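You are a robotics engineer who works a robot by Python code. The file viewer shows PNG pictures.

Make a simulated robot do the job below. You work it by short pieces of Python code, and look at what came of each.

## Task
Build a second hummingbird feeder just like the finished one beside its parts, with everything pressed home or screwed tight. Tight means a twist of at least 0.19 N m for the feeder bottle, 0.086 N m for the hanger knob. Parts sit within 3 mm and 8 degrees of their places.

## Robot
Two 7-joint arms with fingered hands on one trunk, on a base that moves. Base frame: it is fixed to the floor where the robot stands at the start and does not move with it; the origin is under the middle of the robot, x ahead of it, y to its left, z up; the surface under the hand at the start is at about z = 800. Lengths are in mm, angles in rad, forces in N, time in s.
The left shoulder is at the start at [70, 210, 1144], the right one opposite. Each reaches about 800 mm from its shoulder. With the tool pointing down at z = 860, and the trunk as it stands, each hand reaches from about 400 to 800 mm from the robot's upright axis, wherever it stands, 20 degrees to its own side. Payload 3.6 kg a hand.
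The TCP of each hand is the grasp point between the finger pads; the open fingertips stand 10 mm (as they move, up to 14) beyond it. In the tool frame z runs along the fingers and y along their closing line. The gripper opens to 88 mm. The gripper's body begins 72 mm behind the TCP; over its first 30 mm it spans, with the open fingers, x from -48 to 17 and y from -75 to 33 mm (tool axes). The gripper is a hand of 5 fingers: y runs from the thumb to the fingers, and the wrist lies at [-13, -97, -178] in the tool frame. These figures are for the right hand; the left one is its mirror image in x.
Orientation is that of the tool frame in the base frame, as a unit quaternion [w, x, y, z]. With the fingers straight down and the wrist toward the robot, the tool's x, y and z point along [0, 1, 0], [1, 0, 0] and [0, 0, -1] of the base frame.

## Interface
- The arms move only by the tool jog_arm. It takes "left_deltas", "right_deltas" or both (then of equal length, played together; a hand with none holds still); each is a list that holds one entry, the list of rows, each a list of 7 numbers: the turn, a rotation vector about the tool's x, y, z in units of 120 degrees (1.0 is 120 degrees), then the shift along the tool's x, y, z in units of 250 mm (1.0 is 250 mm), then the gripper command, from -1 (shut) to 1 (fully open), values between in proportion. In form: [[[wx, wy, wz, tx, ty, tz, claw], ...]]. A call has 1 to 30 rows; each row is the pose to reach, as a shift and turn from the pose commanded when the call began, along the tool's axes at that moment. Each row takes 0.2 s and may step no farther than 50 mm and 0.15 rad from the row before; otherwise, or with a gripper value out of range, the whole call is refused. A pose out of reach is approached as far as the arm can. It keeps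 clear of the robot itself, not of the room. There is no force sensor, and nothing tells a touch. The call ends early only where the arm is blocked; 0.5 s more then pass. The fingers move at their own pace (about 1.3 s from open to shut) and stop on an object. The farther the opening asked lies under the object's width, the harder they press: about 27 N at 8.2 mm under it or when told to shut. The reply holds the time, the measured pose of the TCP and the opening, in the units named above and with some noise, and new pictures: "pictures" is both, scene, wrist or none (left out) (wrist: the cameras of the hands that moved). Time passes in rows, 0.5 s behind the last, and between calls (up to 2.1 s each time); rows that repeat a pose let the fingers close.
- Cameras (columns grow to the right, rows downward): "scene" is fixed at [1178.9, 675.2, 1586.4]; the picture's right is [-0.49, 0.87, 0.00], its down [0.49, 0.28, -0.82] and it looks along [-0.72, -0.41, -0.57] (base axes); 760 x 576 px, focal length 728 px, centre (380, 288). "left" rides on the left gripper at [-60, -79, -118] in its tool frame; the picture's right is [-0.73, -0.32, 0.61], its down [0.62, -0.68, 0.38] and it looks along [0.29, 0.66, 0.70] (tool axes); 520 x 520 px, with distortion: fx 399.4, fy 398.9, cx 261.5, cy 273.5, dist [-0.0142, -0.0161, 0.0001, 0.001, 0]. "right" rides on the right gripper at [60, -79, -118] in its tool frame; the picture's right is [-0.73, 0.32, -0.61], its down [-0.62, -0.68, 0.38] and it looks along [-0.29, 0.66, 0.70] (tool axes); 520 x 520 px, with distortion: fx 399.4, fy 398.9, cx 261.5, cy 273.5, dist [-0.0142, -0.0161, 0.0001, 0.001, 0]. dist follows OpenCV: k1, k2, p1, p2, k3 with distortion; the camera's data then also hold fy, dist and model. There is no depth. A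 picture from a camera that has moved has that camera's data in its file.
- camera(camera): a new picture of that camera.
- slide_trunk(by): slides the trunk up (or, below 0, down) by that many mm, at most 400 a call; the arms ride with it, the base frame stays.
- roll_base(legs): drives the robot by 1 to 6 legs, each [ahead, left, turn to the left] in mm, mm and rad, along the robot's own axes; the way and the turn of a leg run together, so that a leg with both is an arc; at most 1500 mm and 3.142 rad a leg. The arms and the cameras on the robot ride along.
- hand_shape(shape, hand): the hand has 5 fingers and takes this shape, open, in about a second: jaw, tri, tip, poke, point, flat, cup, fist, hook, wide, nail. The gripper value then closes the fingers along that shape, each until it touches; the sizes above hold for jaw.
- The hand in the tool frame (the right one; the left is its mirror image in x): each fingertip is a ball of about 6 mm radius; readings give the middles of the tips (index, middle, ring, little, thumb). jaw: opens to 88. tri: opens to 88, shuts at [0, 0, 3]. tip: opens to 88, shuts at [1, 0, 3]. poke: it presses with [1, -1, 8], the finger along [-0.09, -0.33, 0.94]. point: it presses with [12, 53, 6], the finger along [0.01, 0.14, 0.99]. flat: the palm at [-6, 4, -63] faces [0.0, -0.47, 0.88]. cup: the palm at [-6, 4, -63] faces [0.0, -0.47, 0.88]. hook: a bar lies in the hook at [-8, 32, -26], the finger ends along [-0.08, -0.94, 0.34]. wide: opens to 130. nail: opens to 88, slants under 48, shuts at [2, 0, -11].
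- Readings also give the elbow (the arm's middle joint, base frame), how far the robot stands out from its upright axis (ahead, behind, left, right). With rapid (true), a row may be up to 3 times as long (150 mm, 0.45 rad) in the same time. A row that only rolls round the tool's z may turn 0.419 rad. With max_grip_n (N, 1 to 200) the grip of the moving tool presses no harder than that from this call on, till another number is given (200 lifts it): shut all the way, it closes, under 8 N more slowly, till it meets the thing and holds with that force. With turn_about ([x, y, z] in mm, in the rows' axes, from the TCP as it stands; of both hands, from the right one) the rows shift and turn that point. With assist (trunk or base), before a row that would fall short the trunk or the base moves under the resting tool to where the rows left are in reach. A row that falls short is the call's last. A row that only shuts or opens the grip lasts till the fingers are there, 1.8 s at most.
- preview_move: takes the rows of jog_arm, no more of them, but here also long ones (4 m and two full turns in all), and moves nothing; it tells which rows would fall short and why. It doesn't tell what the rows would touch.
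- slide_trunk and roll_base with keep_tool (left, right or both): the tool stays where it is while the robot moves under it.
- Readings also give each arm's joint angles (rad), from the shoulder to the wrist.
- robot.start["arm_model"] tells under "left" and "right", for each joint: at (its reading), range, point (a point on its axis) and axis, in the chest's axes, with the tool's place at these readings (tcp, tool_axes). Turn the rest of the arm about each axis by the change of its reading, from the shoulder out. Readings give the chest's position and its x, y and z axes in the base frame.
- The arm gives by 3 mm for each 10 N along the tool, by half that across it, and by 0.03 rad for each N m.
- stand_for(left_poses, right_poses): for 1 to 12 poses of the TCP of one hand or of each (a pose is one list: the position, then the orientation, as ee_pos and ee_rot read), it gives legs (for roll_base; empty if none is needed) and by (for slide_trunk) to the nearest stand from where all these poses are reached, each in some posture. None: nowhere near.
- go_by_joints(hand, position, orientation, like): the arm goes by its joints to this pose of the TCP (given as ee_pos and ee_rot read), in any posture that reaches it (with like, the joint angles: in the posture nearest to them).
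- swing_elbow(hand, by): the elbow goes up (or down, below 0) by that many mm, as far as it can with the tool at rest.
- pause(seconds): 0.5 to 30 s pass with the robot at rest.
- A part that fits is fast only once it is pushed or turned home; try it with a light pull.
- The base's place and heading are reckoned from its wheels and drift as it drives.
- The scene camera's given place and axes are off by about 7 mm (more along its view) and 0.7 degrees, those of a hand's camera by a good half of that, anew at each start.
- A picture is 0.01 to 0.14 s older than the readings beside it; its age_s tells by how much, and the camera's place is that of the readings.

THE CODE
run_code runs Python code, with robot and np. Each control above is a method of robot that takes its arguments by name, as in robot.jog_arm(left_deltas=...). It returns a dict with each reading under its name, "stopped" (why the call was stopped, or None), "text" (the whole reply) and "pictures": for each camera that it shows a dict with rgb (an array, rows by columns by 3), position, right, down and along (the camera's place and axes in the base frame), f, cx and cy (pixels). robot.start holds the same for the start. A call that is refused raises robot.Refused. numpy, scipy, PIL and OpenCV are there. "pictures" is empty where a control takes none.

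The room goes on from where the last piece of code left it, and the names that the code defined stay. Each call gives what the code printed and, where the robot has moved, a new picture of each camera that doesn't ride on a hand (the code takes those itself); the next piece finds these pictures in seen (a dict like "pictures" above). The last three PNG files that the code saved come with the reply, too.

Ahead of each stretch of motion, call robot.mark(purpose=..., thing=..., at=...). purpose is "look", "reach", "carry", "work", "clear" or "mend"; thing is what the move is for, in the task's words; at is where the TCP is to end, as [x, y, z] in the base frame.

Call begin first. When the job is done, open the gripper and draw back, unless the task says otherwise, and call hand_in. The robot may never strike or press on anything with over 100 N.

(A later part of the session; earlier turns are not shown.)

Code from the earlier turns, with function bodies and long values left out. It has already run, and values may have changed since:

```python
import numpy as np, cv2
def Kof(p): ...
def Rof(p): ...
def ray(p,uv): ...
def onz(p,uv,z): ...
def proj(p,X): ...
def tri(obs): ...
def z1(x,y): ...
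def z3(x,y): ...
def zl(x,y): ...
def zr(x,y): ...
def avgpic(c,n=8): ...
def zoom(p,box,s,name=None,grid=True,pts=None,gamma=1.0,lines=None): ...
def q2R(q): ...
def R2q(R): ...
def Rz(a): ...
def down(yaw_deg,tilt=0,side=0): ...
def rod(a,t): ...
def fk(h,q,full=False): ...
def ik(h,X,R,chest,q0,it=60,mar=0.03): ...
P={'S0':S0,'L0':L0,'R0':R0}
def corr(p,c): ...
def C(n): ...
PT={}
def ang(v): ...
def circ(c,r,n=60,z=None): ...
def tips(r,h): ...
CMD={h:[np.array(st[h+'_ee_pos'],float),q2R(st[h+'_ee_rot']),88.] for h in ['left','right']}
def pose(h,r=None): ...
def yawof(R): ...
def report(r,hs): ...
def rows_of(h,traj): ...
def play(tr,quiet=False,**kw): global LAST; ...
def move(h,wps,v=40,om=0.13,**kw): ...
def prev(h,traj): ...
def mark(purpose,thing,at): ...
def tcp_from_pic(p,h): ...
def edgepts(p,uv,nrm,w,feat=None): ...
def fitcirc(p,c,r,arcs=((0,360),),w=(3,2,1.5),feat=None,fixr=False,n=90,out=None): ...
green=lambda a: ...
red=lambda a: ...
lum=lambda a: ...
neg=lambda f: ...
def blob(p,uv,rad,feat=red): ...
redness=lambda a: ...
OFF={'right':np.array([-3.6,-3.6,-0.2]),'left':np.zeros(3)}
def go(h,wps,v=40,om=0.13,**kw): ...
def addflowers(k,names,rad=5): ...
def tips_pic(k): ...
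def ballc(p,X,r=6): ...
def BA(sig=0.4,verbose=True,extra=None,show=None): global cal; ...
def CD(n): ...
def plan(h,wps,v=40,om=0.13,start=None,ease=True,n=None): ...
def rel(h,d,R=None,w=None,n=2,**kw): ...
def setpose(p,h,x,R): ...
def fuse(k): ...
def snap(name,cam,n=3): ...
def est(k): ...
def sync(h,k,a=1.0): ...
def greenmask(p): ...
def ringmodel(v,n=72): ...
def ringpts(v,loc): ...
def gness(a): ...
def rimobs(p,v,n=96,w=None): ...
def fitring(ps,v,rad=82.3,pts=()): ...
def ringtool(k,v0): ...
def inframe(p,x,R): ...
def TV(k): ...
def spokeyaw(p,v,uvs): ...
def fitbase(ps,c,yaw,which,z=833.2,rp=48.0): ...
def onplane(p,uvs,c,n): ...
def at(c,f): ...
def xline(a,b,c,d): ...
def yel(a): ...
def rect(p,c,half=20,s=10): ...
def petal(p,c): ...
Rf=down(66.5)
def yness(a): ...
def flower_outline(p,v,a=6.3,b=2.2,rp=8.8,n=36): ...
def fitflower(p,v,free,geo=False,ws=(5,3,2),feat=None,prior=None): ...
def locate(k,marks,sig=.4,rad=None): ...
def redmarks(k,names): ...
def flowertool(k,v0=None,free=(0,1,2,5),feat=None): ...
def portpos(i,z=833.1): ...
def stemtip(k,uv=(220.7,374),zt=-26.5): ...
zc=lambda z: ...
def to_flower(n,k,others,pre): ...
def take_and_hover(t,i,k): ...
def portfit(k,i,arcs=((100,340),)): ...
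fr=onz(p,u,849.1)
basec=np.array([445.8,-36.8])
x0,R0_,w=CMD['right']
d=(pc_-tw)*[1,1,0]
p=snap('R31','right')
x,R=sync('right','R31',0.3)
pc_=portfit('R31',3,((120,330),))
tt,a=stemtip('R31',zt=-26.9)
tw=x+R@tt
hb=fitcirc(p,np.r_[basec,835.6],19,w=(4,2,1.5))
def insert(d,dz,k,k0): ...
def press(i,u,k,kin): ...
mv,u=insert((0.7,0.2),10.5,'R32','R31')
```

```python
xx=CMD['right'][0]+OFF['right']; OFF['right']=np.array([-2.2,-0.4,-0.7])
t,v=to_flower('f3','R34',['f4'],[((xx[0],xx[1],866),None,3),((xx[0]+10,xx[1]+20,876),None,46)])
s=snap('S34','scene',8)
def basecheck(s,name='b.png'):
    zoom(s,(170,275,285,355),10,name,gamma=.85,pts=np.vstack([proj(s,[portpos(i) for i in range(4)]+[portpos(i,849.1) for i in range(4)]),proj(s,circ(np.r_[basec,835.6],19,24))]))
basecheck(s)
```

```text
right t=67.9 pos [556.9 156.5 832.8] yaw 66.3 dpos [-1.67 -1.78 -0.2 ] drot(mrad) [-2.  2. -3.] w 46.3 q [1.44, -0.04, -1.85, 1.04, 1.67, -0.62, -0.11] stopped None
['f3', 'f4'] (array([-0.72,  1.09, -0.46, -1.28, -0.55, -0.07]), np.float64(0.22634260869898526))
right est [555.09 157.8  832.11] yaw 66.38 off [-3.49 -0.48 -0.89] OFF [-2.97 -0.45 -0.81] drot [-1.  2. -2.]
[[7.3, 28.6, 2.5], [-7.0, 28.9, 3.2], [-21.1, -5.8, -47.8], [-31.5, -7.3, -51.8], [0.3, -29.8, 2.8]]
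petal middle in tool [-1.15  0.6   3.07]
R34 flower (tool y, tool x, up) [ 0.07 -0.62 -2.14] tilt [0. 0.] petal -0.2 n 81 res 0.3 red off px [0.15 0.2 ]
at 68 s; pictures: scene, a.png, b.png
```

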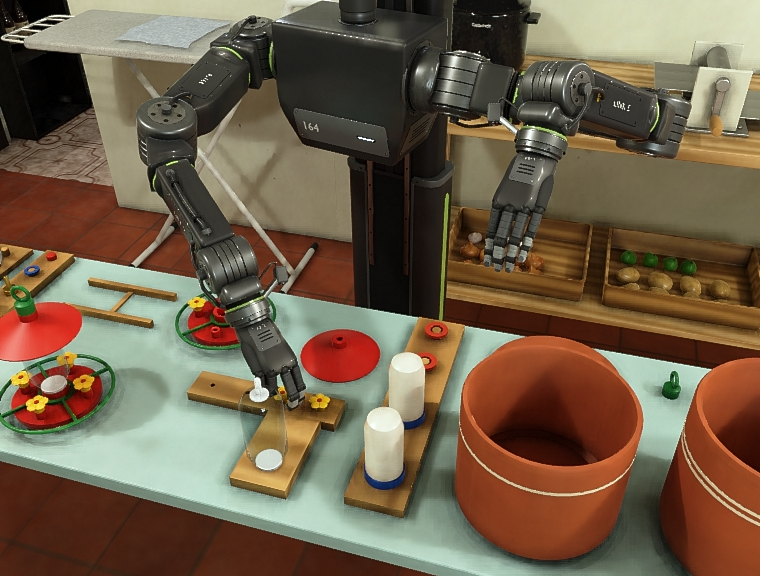

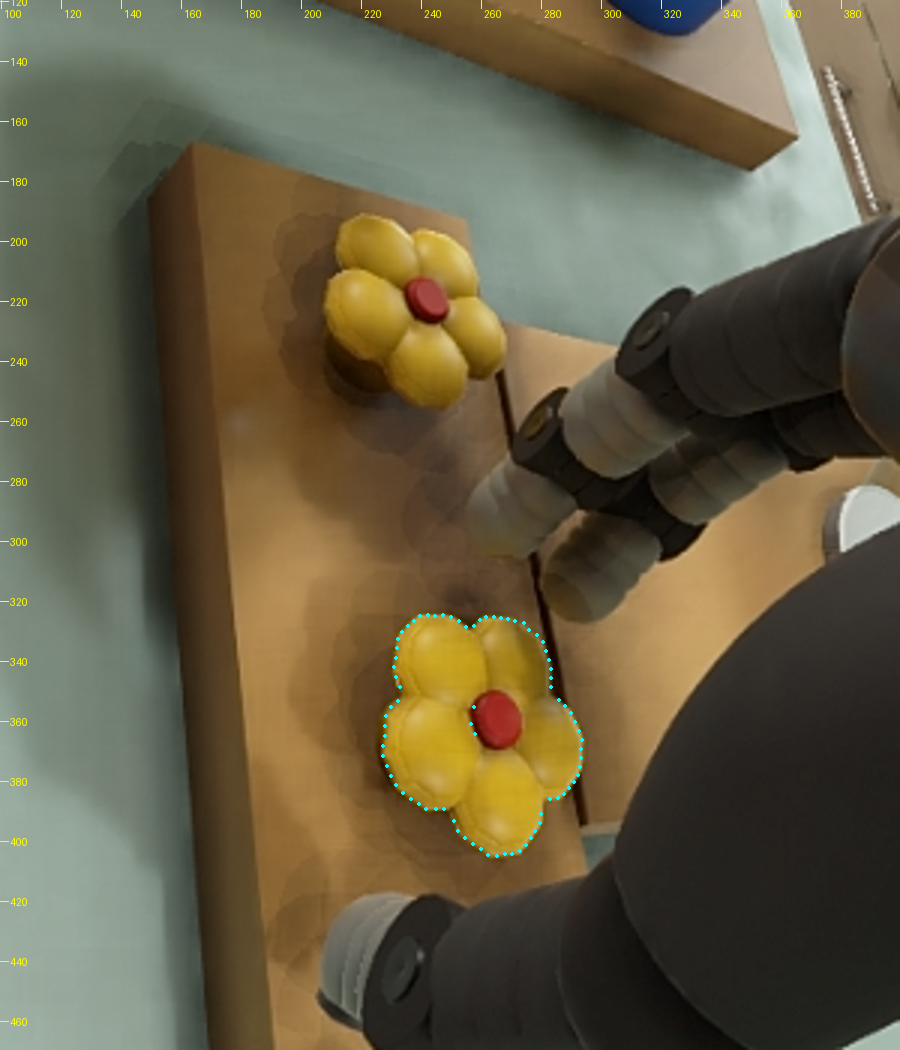

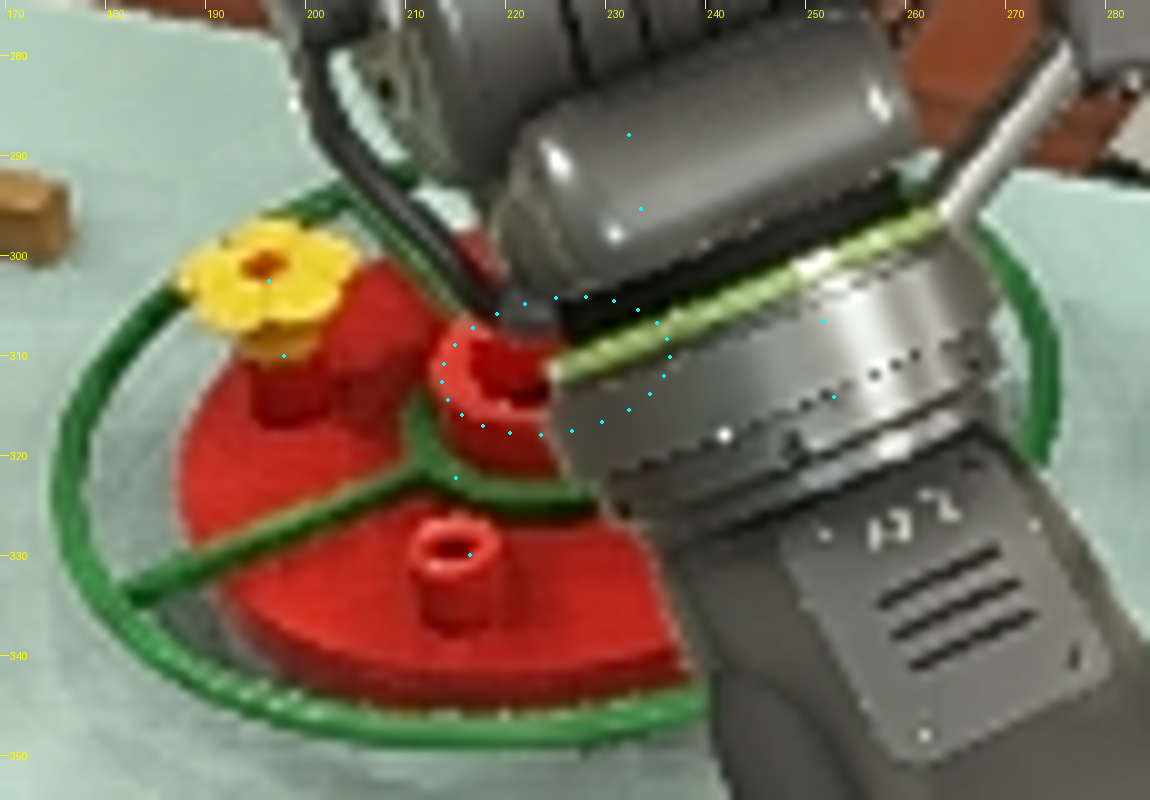

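```python
a=onz(s,(214.8,329.2),833.1); b=onz(s,blob(s,(195.7,300.9),3,redness),849.1); print(a,b,np.linalg.norm((a-b)[:2]))
baseyaw=ang(a-b)-45; basec=((a+b)/2)[:2]-33.94*np.array([np.cos(np.radians(baseyaw-45)),np.sin(np.radians(baseyaw-45))]); print(basec,baseyaw)
tipT=np.array([1.2,-0.3,26.7])
tt=take_and_hover(t,1,'R35')
```

```text
[490.09 -22.86 833.1 ] [460.65 -84.86 849.1 ] 68.6255983363758
[444.71 -39.3 ] 19.599248679923164
right t=69.5 pos [559.3 157.8 832.9] yaw 66.3 dpos [-0.75 -0.49 -0.1 ] drot(mrad) [-2.  2. -3.] w 22.5 q [1.42, -0.04, -1.8, 1.02, 1.63, -0.66, -0.13] stopped None
right t=72.5 pos [432.    4.2 866.6] yaw 78.6 dpos [-0.82 -2.23 -0.01] drot(mrad) [-4. -2. -6.] w 22.5 q [1.52, 0.61, -1.82, 1.96, 1.42, -0.69, -0.01] stopped None
right est [431.78   3.5  866.59] yaw 78.61 off [-1.04 -2.93 -0.03] OFF [-1.81 -1.94 -0.34] drot [-3. -2. -7.]
[[8.6, 17.3, 3.3], [-7.6, 16.0, 2.8], [-21.0, -6.0, -52.2], [-31.1, -4.7, -56.9], [-0.1, -19.7, 3.2]]
R35 flower (tool y, tool x, up) [-1.01  1.71 -2.61] tilt [0. 0.] petal -2.1 n 69 res 0.45 red off px [ 0.19 -0.19]
tip [ 1.42 -1.13 26.5 ] [430.21   2.6  840.09] [219.72 374.31] 0.040905422966838634 red [258.41 358.43]
at 73 s; pictures: scene, a.png
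```

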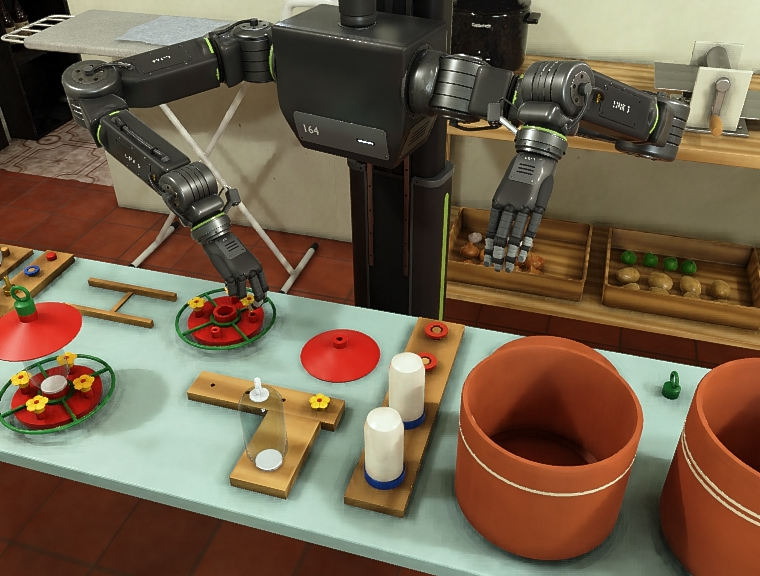

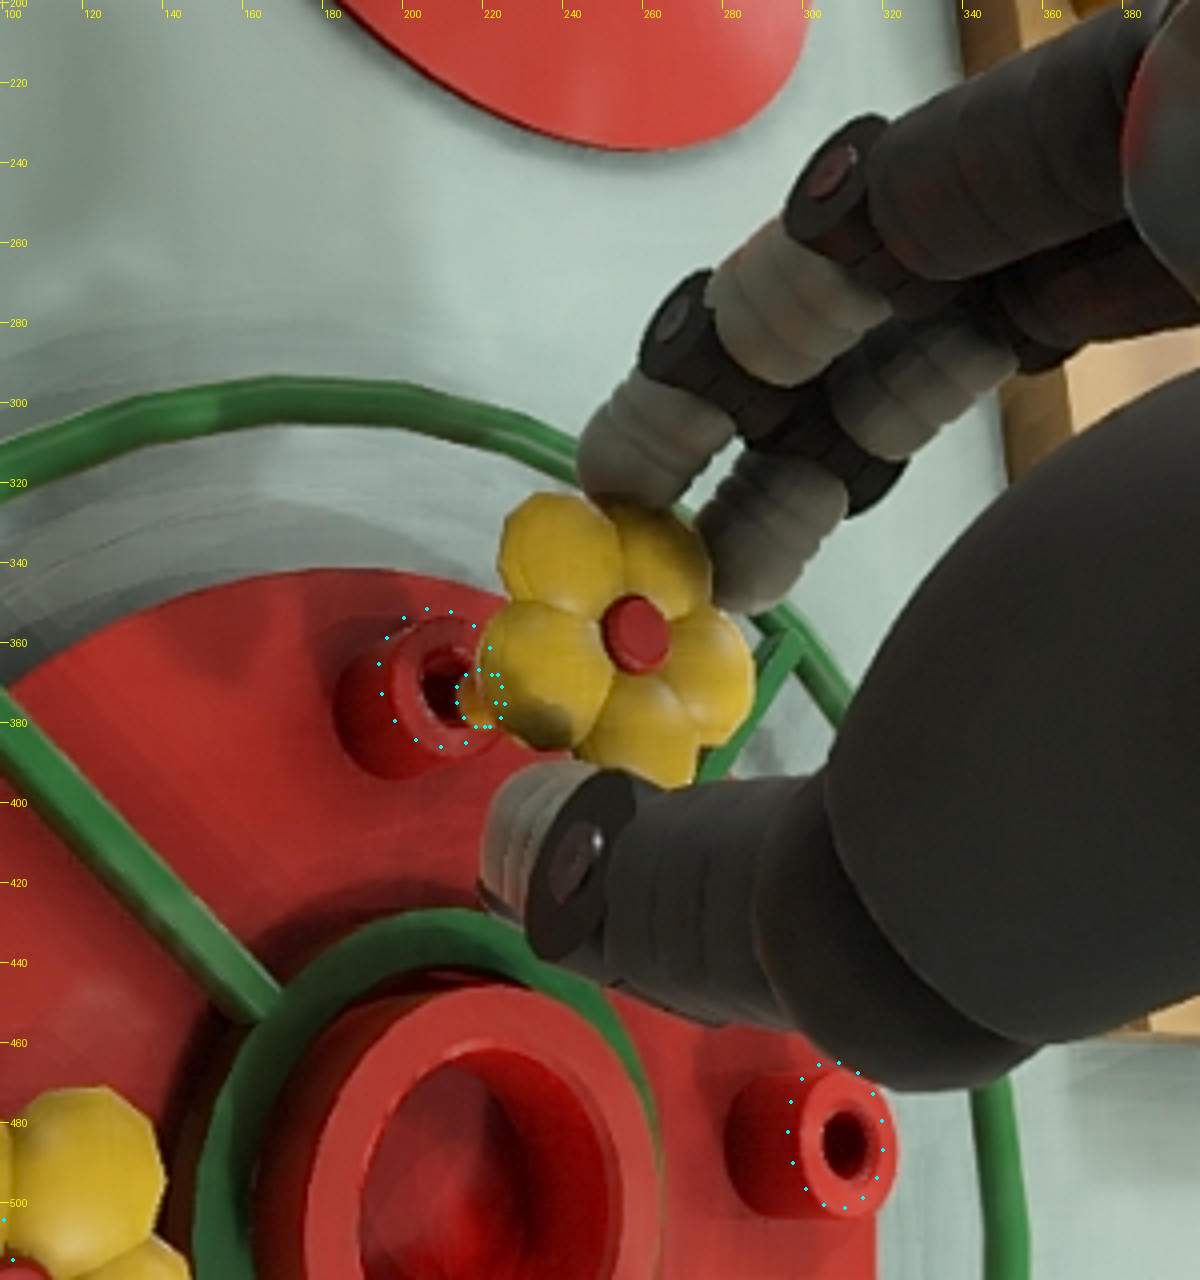

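```python
pc_=portfit('R35',1,((120,320),)); p0_=portfit('R35',0,((130,400),)); dd=np.linalg.norm((pc_-p0_)[:2]); print('spacing',dd,ang(p0_-pc_)+45)
x,R=tcp_from_pic(P['R35'],'right'); tt,a=stemtip('R35',zt=-26.6); tw=x+R@tt
def rescale(k,X,f): o=C(k)['position']; return o+(np.r_[X[:2],833.1]-o)*f
q=rescale('R35',pc_,67.88/dd); print(tw,q,q-tw)
```

```text
port 1 hole [429.8    6.06 832.4 ] 0.15 rim [430.29   5.75 833.1 ] 0.11
port 0 hole [492.05 -23.63 832.4 ] 0.06 rim [491.99 -23.67 833.1 ] 0.1
spacing 68.65919146724724 19.505369909802145
[430.26   2.64 839.99] [429.23   5.2  834.74] [-1.03  2.57 -5.25]
at 73 s; pictures: none, as the robot has not moved
```

```python
basec=((pc_+p0_)/2)[:2]-33.94*np.array([np.cos(np.radians(64.5)),np.sin(np.radians(64.5))]); baseyaw=19.5; print(basec)
x0,R0_,w=CMD['right']; d=np.array([-.8,2.7,0])
r=play({'right':[(x0+d*f+[0,0,-z],R0_,w) for f,z in ((.7,1.5),(1,3))]})
p=snap('R36','right'); x,R=sync('right','R36',0.3)
pc_=portfit('R36',1,((120,320),)); p0_=portfit('R36',0,((130,400),)); dd=np.linalg.norm((pc_-p0_)[:2]); tt,a=stemtip('R36',zt=-26.6); tw=x+R@tt
q=rescale('R36',pc_,(67.88/dd-1)*.75+1); print(dd,tw,q,q-tw)
zoom(p,(170,330,270,420),10,'c.png',gamma=.7,pts=np.vstack([proj(p,circ(pc_,7.2,16)),proj(TV('R36'),circ(a[0],2.9,12))]))
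if np.linalg.norm((q-tw)[:2])<1.5:
    mv,u=insert((q-tw)[:2],(tw-q)[2]+8.5,'R37','R36')
    if mv<2.5: press(1,u,'R38','R37')
```

```text
[446.42 -39.51]
right t=73.4 pos [429.9   6.6 864.9] yaw 78.6 dpos [-2.12 -2.53  1.29] drot(mrad) [-4. -2. -6.] w 22.5 q [1.51, 0.6, -1.82, 1.95, 1.41, -0.69, 0.0] stopped None
right est [429.76   7.28 864.91] yaw 78.63 off [-2.26 -1.85  1.29] OFF [-1.94 -1.91  0.15] drot [-3. -1. -6.]
port 1 hole [429.67   5.24 832.4 ] 0.12 rim [429.21   5.61 833.1 ] 0.1
port 0 hole [490.9  -23.69 832.4 ] 0.08 rim [490.88 -23.72 833.1 ] 0.09
68.00591408241289 [428.3    6.35 838.31] [429.34   5.35 833.3 ] [ 1.04 -1.   -5.01]
right t=75.0 pos [430.9   7.9 850.8] yaw 78.6 dpos [-2.16 -0.23  0.69] drot(mrad) [-4. -2. -6.] w 24.3 q [1.48, 0.6, -1.83, 1.93, 1.39, -0.67, -0.0] stopped None
right est [431.54   8.27 850.93] yaw 78.63 off [-1.52  0.14  0.82] OFF [-1.77 -1.09  0.42] drot [-3. -2. -6.]
red centre moved [ 0.71 -1.02] px
right t=78.1 pos [430.    8.8 858. ] yaw 78.5 dpos [-1.41  0.47  5.92] drot(mrad) [ 2. -4. -8.] w 11.2 q [1.49, 0.6, -1.81, 1.94, 1.39, -0.68, 0.0] stopped None
pressing [429.51   9.32 858.13] give [-0.13  2.08  5.63] [[6.9, 10.9, 3.0], [-7.9, 5.2, 0.2], [-20.7, -6.5, -48.7], [-30.3, -5.3, -53.7], [-1.0, -13.3, 2.4]]
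at 78 s; pictures: scene, c.png, a.png, b.png
```

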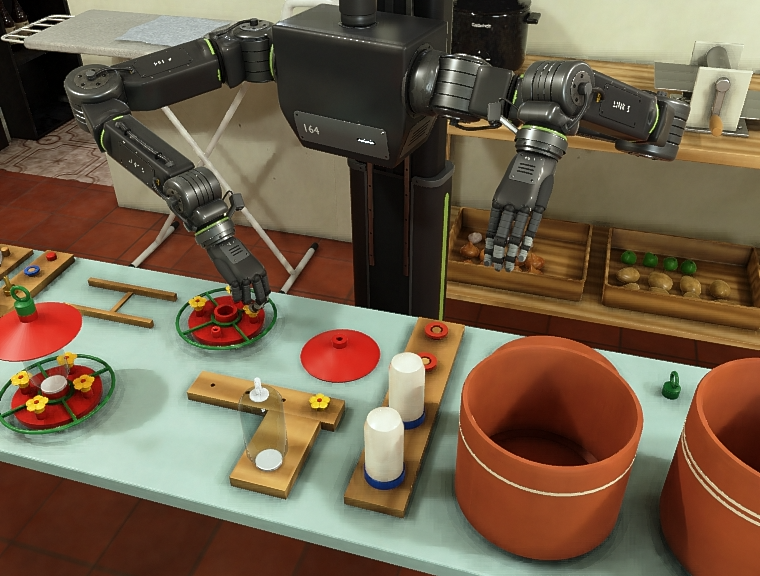

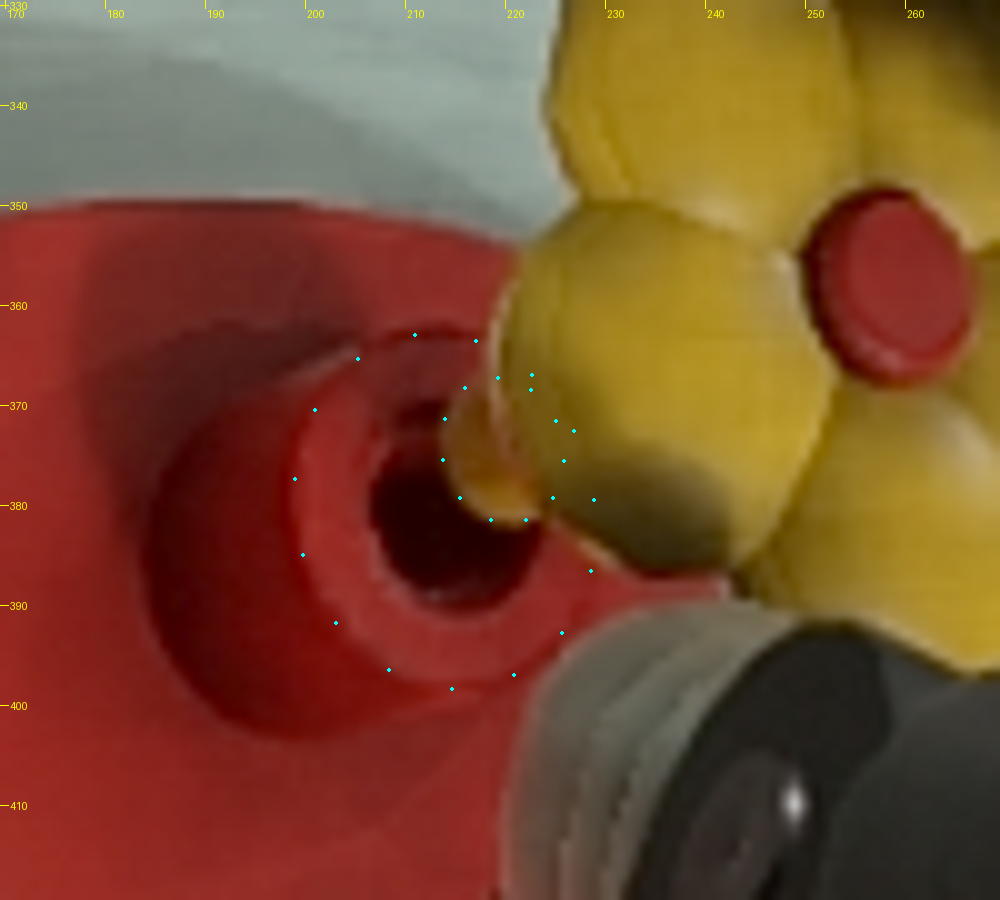

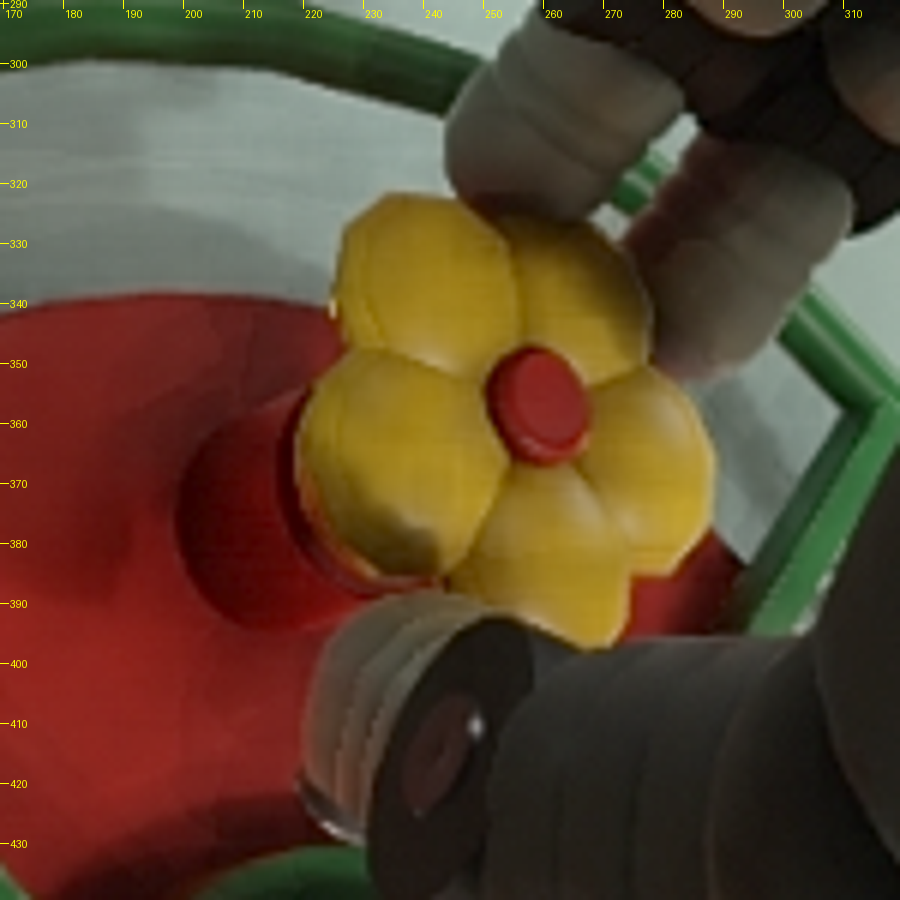

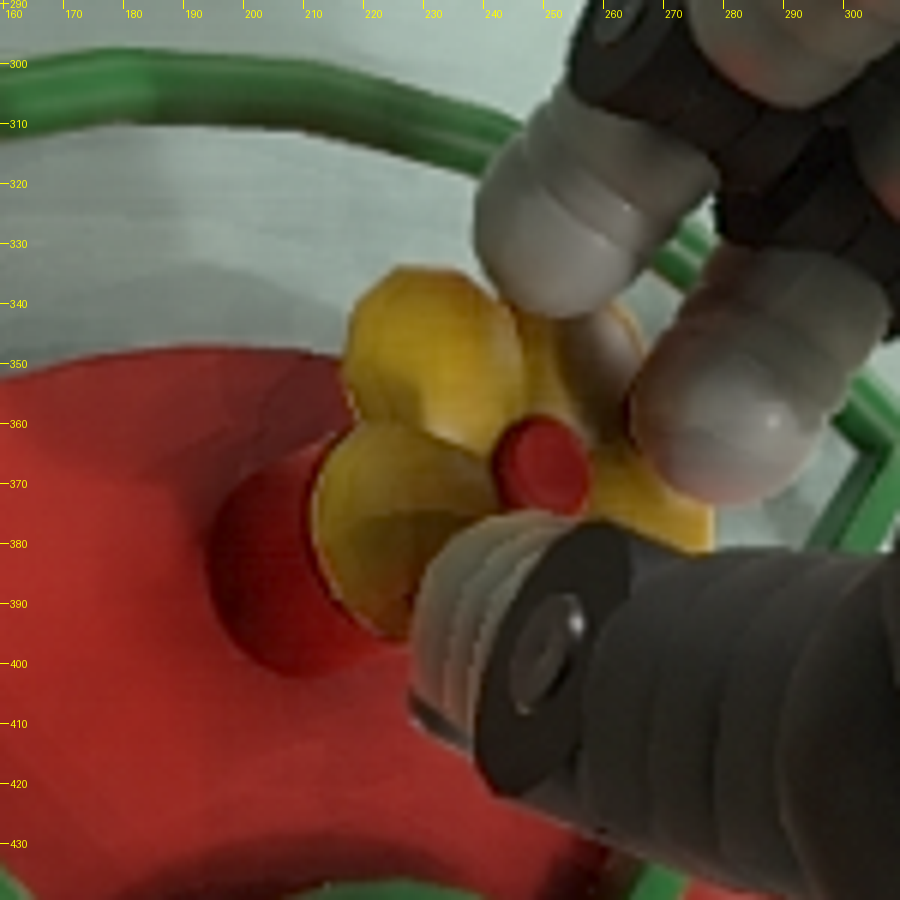

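```python
xx=CMD['right'][0]+OFF['right']; OFF['right']=np.array([-2.7,-0.7,-0.4])
tg=np.r_[PT['f4'][:2],832.3]
tr=plan('right',[((xx[0],xx[1],876),None,46),(tg+[-16,-12,32],down(68),46),(tg,Rf,46)])
txt=robot.preview_move(right_deltas=[rows_of('right',tr)])['text']; print(txt)
if txt.startswith('every row'):
    t,v=to_flower('f4','R39',[],[((xx[0],xx[1],866),None,3),((xx[0]+12,xx[1]+22,874),None,46)])
    s=snap('S39','scene',8); basecheck(s)
```

```text
every row is in reach
right fingertips at the last pose, as now bent (base frame): [[540.0, 227.0, 829.0], [551.0, 216.0, 831.0], [559.0, 200.0, 881.0], [567.0, 196.0, 886.0], [537.0, 201.0, 830.0]]
right t=81.4 pos [545.5 215.4 830.1] yaw 66.8 dpos [-1.05  0.05 -2.6 ] drot(mrad) [-3.  5.  6.] w 45.8 q [1.31, -0.21, -1.62, 0.83, 1.46, -0.77, -0.14] stopped None
['f4'] (array([-0.51,  1.12, -0.23, -1.24, -0.44,  0.1 ]), np.float64(0.15192947994921724))
right est [544.07 215.17 829.56] yaw 66.78 off [-2.48 -0.18 -3.14] OFF [-2.57 -0.39 -2.04] drot [-2.  6.  5.]
[[6.7, 28.6, 3.7], [-6.8, 28.7, 2.6], [-20.8, -5.8, -46.1], [-30.0, -6.8, -51.1], [0.0, -30.5, 1.8]]
petal middle in tool [-0.   -0.57  0.58]
R39 flower (tool y, tool x, up) [-0.99  0.34  0.06] tilt [0. 0.] petal -0.3 n 82 res 0.29 red off px [0.05 0.06]
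at 81 s; pictures: scene, a.png, b.png
```

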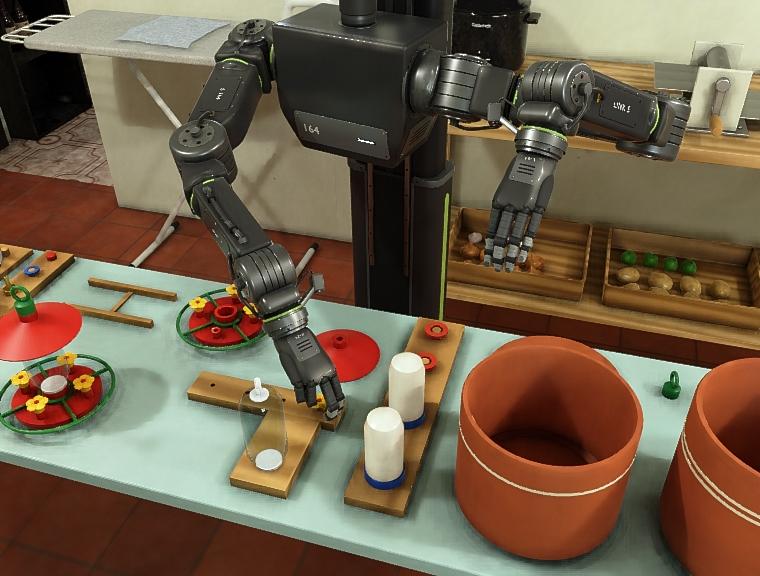

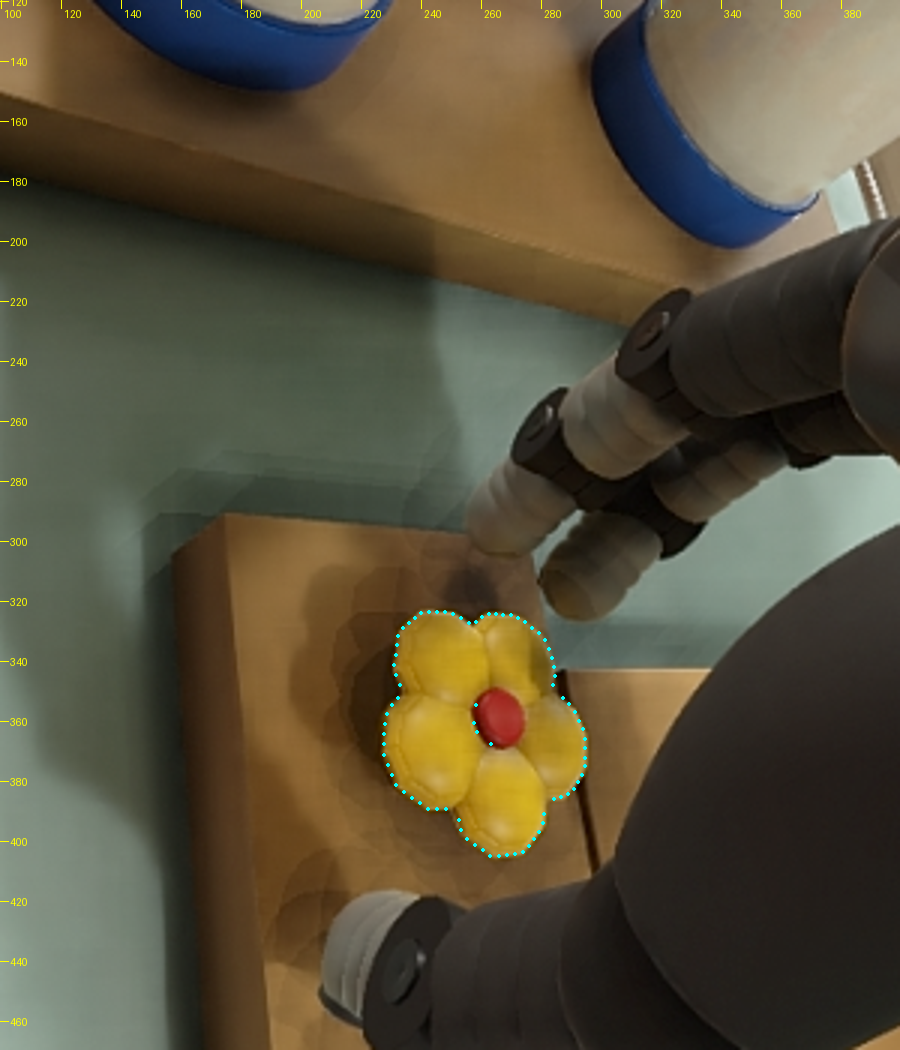

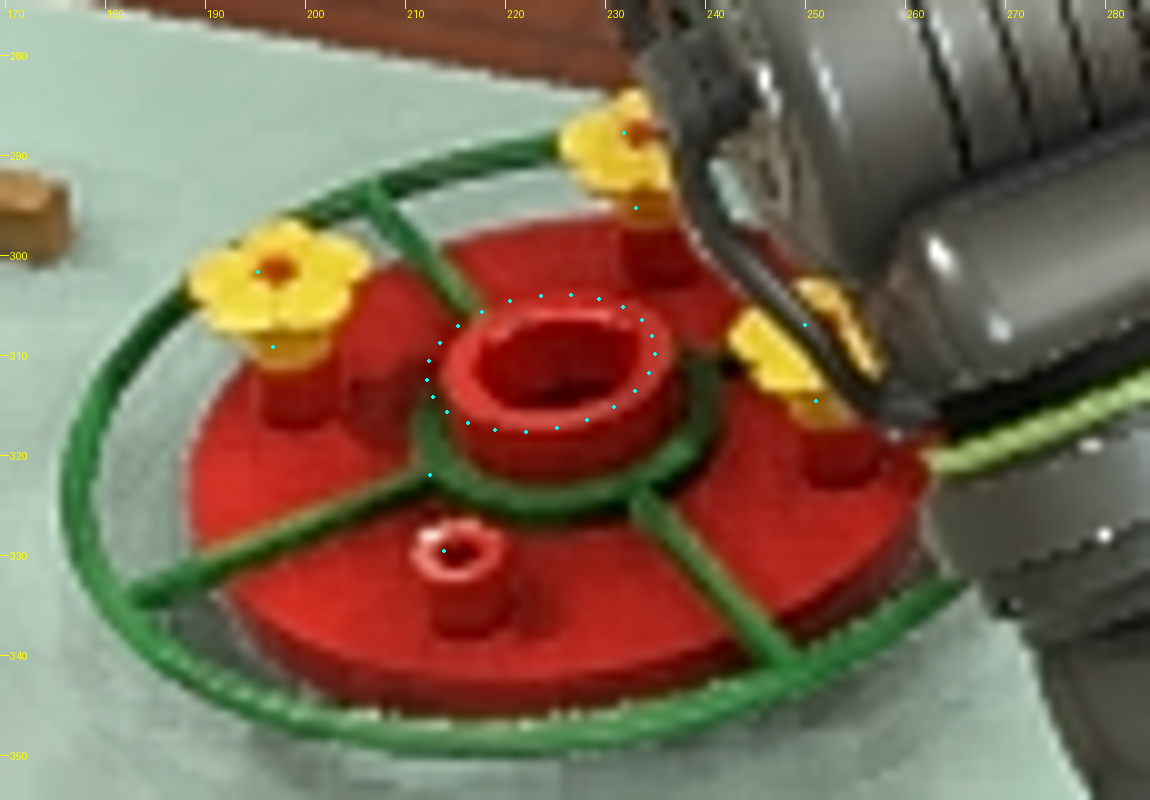

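```python
a=onz(s,(215.2,329.5),833.1); b=onz(s,blob(s,(197,301.3),3,redness),849.1); c=onz(s,blob(s,(233.7,287.6),3,redness),849.1); print(a,b,c,np.linalg.norm((a-b)[:2]),np.linalg.norm((c-b)[:2]),np.linalg.norm((a-c)[:2]))
basec=((a+c)/2)[:2]; baseyaw=ang(a-c); print(basec,baseyaw)
OFF['right']=np.array([-2.2,-0.7,-0.9])
tt=take_and_hover(t+[0.1,0,-0.2],0,'R40')
```

```text
[490.39 -21.78 833.1 ] [460.67 -82.48 849.1 ] [400.02 -52.74 849.1 ] 67.5849361959499 67.55309173422062 95.52453886874248
[445.2  -37.26] 18.910249562301566
right t=83.8 pos [544.5 214.5 833.9] yaw 66.6 dpos [-1.82 -0.33 -1.32] drot(mrad) [-1.  4.  1.] w 24.3 q [1.32, -0.2, -1.62, 0.85, 1.46, -0.77, -0.13] stopped None
right t=86.8 pos [490.7 -22.9 867.1] yaw 78.9 dpos [-3.35 -1.96  0.4 ] drot(mrad) [-4.  0. -2.] w 21.5 q [1.32, 0.63, -1.55, 1.73, 1.57, -0.87, -0.36] stopped None
right est [491.14 -23.39 866.61] yaw 78.86 off [-2.91 -2.45 -0.09] OFF [-2.62 -1.75 -0.42] drot [-3. -0. -2.]
[[6.9, 16.9, 3.5], [-6.6, 16.7, 2.8], [-20.6, -5.1, -51.3], [-31.7, -6.0, -55.8], [0.6, -20.4, 2.8]]
R40 flower (tool y, tool x, up) [-1.18 -0.49 -2.52] tilt [0. 0.] petal 3.3 n 63 res 0.31 red off px [-0.01 -0.32]
tip [-1.03 -1.15 26.5 ] [491.94 -24.79 840.11] [224.31 377.7 ] 0.0501533780962371 red [262.69 362.11]
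at 87 s; pictures: scene, a.png
```

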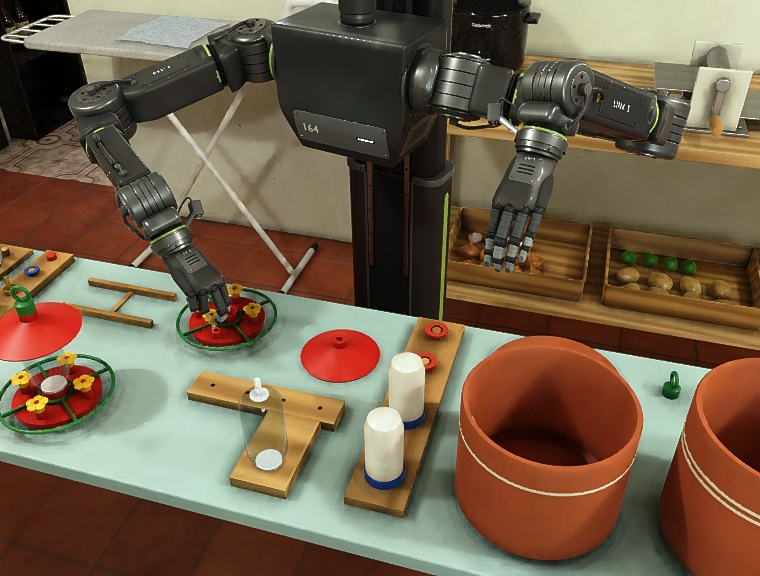

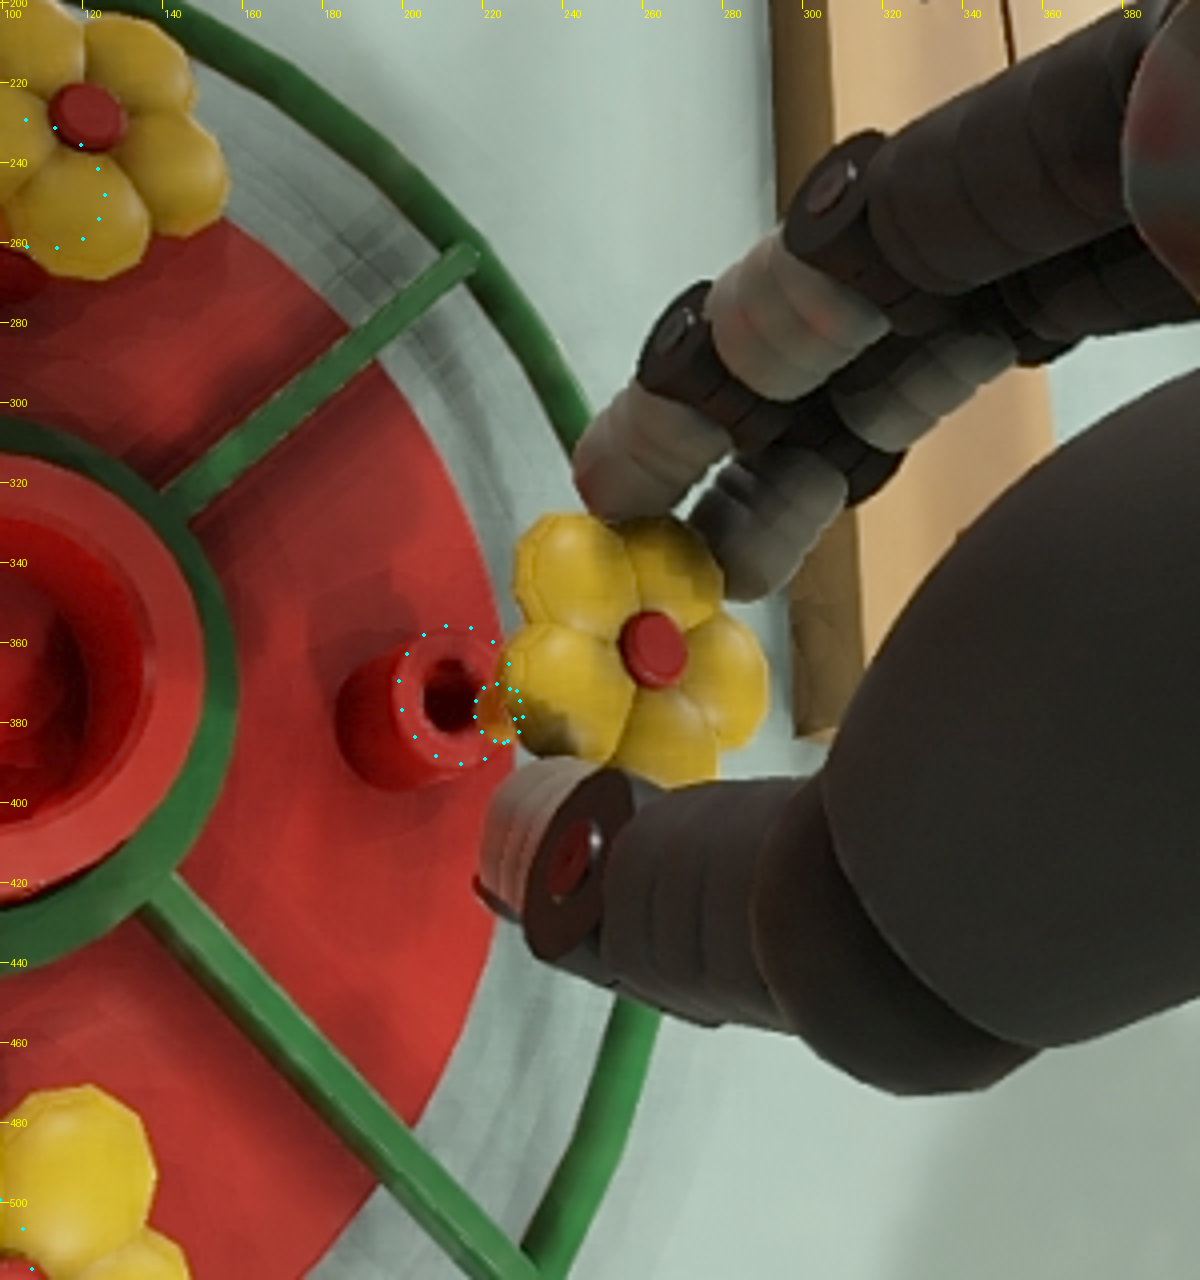

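```python
def hubport(k,i,arcs=((120,330),),harcs=((0,360),)):
    p=C(k); pc_=portfit(k,i,arcs); hb=fitcirc(p,np.r_[basec,835.6],19,w=(5,3,1.5),arcs=harcs); dd=np.linalg.norm((hb[0]-pc_)[:2]); print('hub',hb[0],round(hb[1],2),'dist',round(dd,2),'yaw',round(ang(pc_-hb[0]),1)); return pc_,hb[0],dd
pc_,hb,dd=hubport('R40',0); x,R=tcp_from_pic(P['R40'],'right'); tt,a=stemtip('R40',(224.3,377.7),zt=-26.6); tw=x+R@tt
q=rescale('R40',pc_,(48/dd-1)*.5+1); print(tw,q,q-tw)
x0,R0_,w=CMD['right']; R1_=Rz(np.radians(-9))@R0_; d=(q-tw)*[1,1,0]+R0_@tt-R1_@tt
Rh=Rz(np.radians(-5))@R0_
r=play({'right':[(x0+d*.6+[0,0,-1.5],Rh,w),(x0+d+[0,0,-3],R1_,w)]})
p=snap('R41','right'); x,R=sync('right','R41',0.3)
pc_,hb,dd=hubport('R41',0,((110,320),)); tt,a=stemtip('R41',(224.3,377.7),zt=-26.6); tw=x+R@tt
q=rescale('R41',pc_,(48/dd-1)*.5+1); print(tw,q,q-tw)
zoom(p,(170,330,270,420),10,'c.png',gamma=.7,pts=np.vstack([proj(p,circ(pc_,7.2,16)),proj(TV('R41'),circ(a[0],2.9,12))]))
```

```text
port 0 hole [490.23 -22.37 832.4 ] 0.16 rim [490.16 -22.25 833.1 ] 0.1
hub [445.33 -37.91 835.6 ] 18.93 dist 47.5 yaw 19.2
[492.   -24.75 840.01] [490.58 -21.99 832.34] [-1.42  2.75 -7.67]
right t=87.6 pos [490.  -20.3 863.4] yaw 70.0 dpos [-2.84 -2.23 -0.3 ] drot(mrad) [-5.  5. -1.] w 21.5 q [1.33, 0.64, -1.57, 1.78, 1.4, -0.83, -0.09] stopped None
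right est [490.11 -20.47 863.6 ] yaw 69.96 off [-2.73 -2.4  -0.1 ] OFF [-2.66 -1.95 -0.32] drot [-6.  4. -1.]
port 0 hole [490.73 -21.93 832.4 ] 0.18 rim [490.71 -21.63 833.1 ] 0.13
hub [445.49 -37.38 835.6 ] 19.03 dist 47.84 yaw 19.0
[490.73 -22.17 837.01] [490.86 -21.7  832.86] [ 0.13  0.47 -4.15]
at 88 s; pictures: scene, c.png
```

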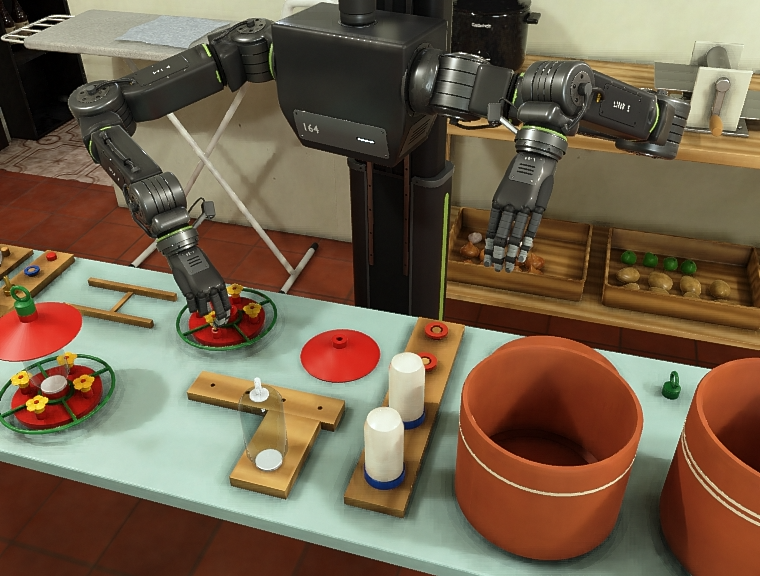

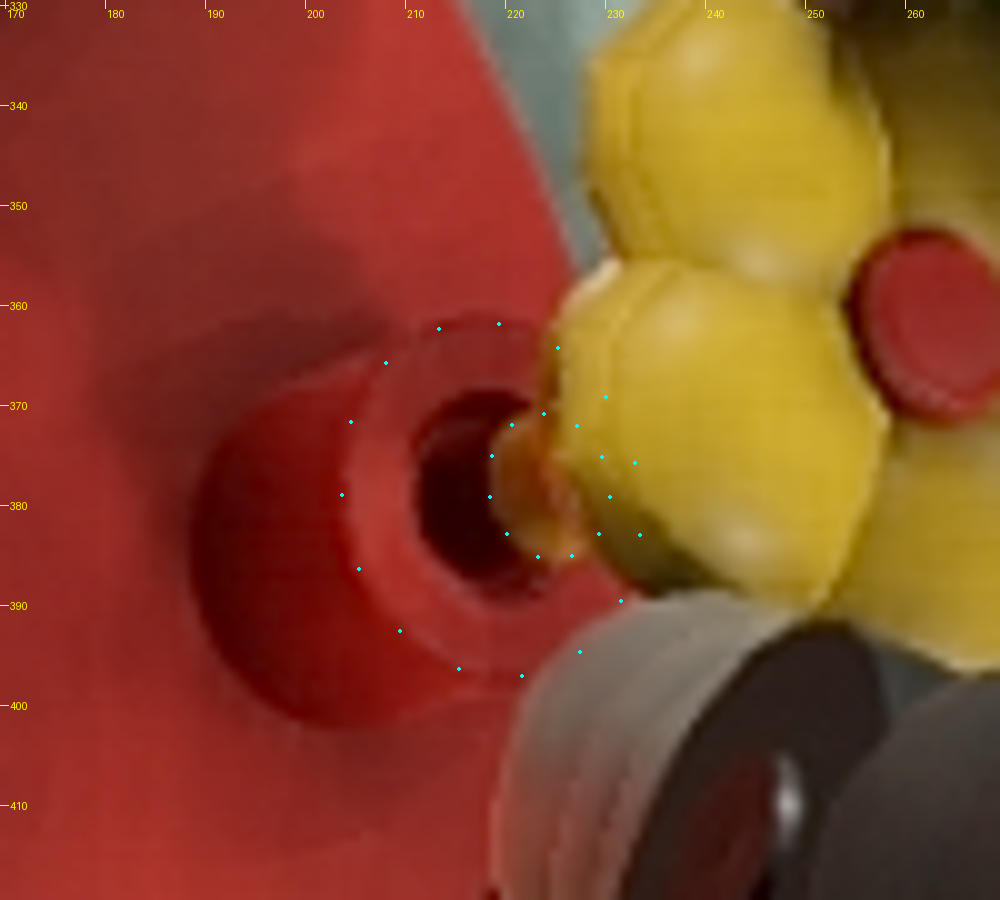

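```python
basec=np.array([445.4,-37.6]); baseyaw=19.0
mv,u=insert((q-tw)[:2],(tw-q)[2]+8.5,'R42','R41')
if mv<2.5: press(0,u,'R43','R42')
```

```text
right t=89.0 pos [491.2 -18.7 851.9] yaw 70.0 dpos [-1.77 -1.1   0.85] drot(mrad) [-5.  5. -1.] w 22.0 q [1.3, 0.63, -1.58, 1.77, 1.38, -0.81, -0.09] stopped None
right est [491.22 -18.76 851.96] yaw 70.03 off [-1.75 -1.16  0.91] OFF [-2.29 -1.63  0.17] drot [-5.  4.  0.]
red centre moved [0.27 0.45] px
right t=92.0 pos [492.3 -20.1 859.5] yaw 69.9 dpos [-0.96 -1.49  7.17] drot(mrad) [-0. -2. -3.] w 8.4 q [1.34, 0.63, -1.6, 1.77, 1.41, -0.8, -0.09] stopped None
pressing [492.47 -19.82 859.13] give [1.5  0.42 6.63] [[6.5, 7.4, 3.5], [-7.6, 5.8, 1.5], [-21.4, -6.0, -49.2], [-29.7, -7.2, -53.3], [-1.1, -14.3, 1.5]]
at 92 s; pictures: scene, a.png, b.png
```

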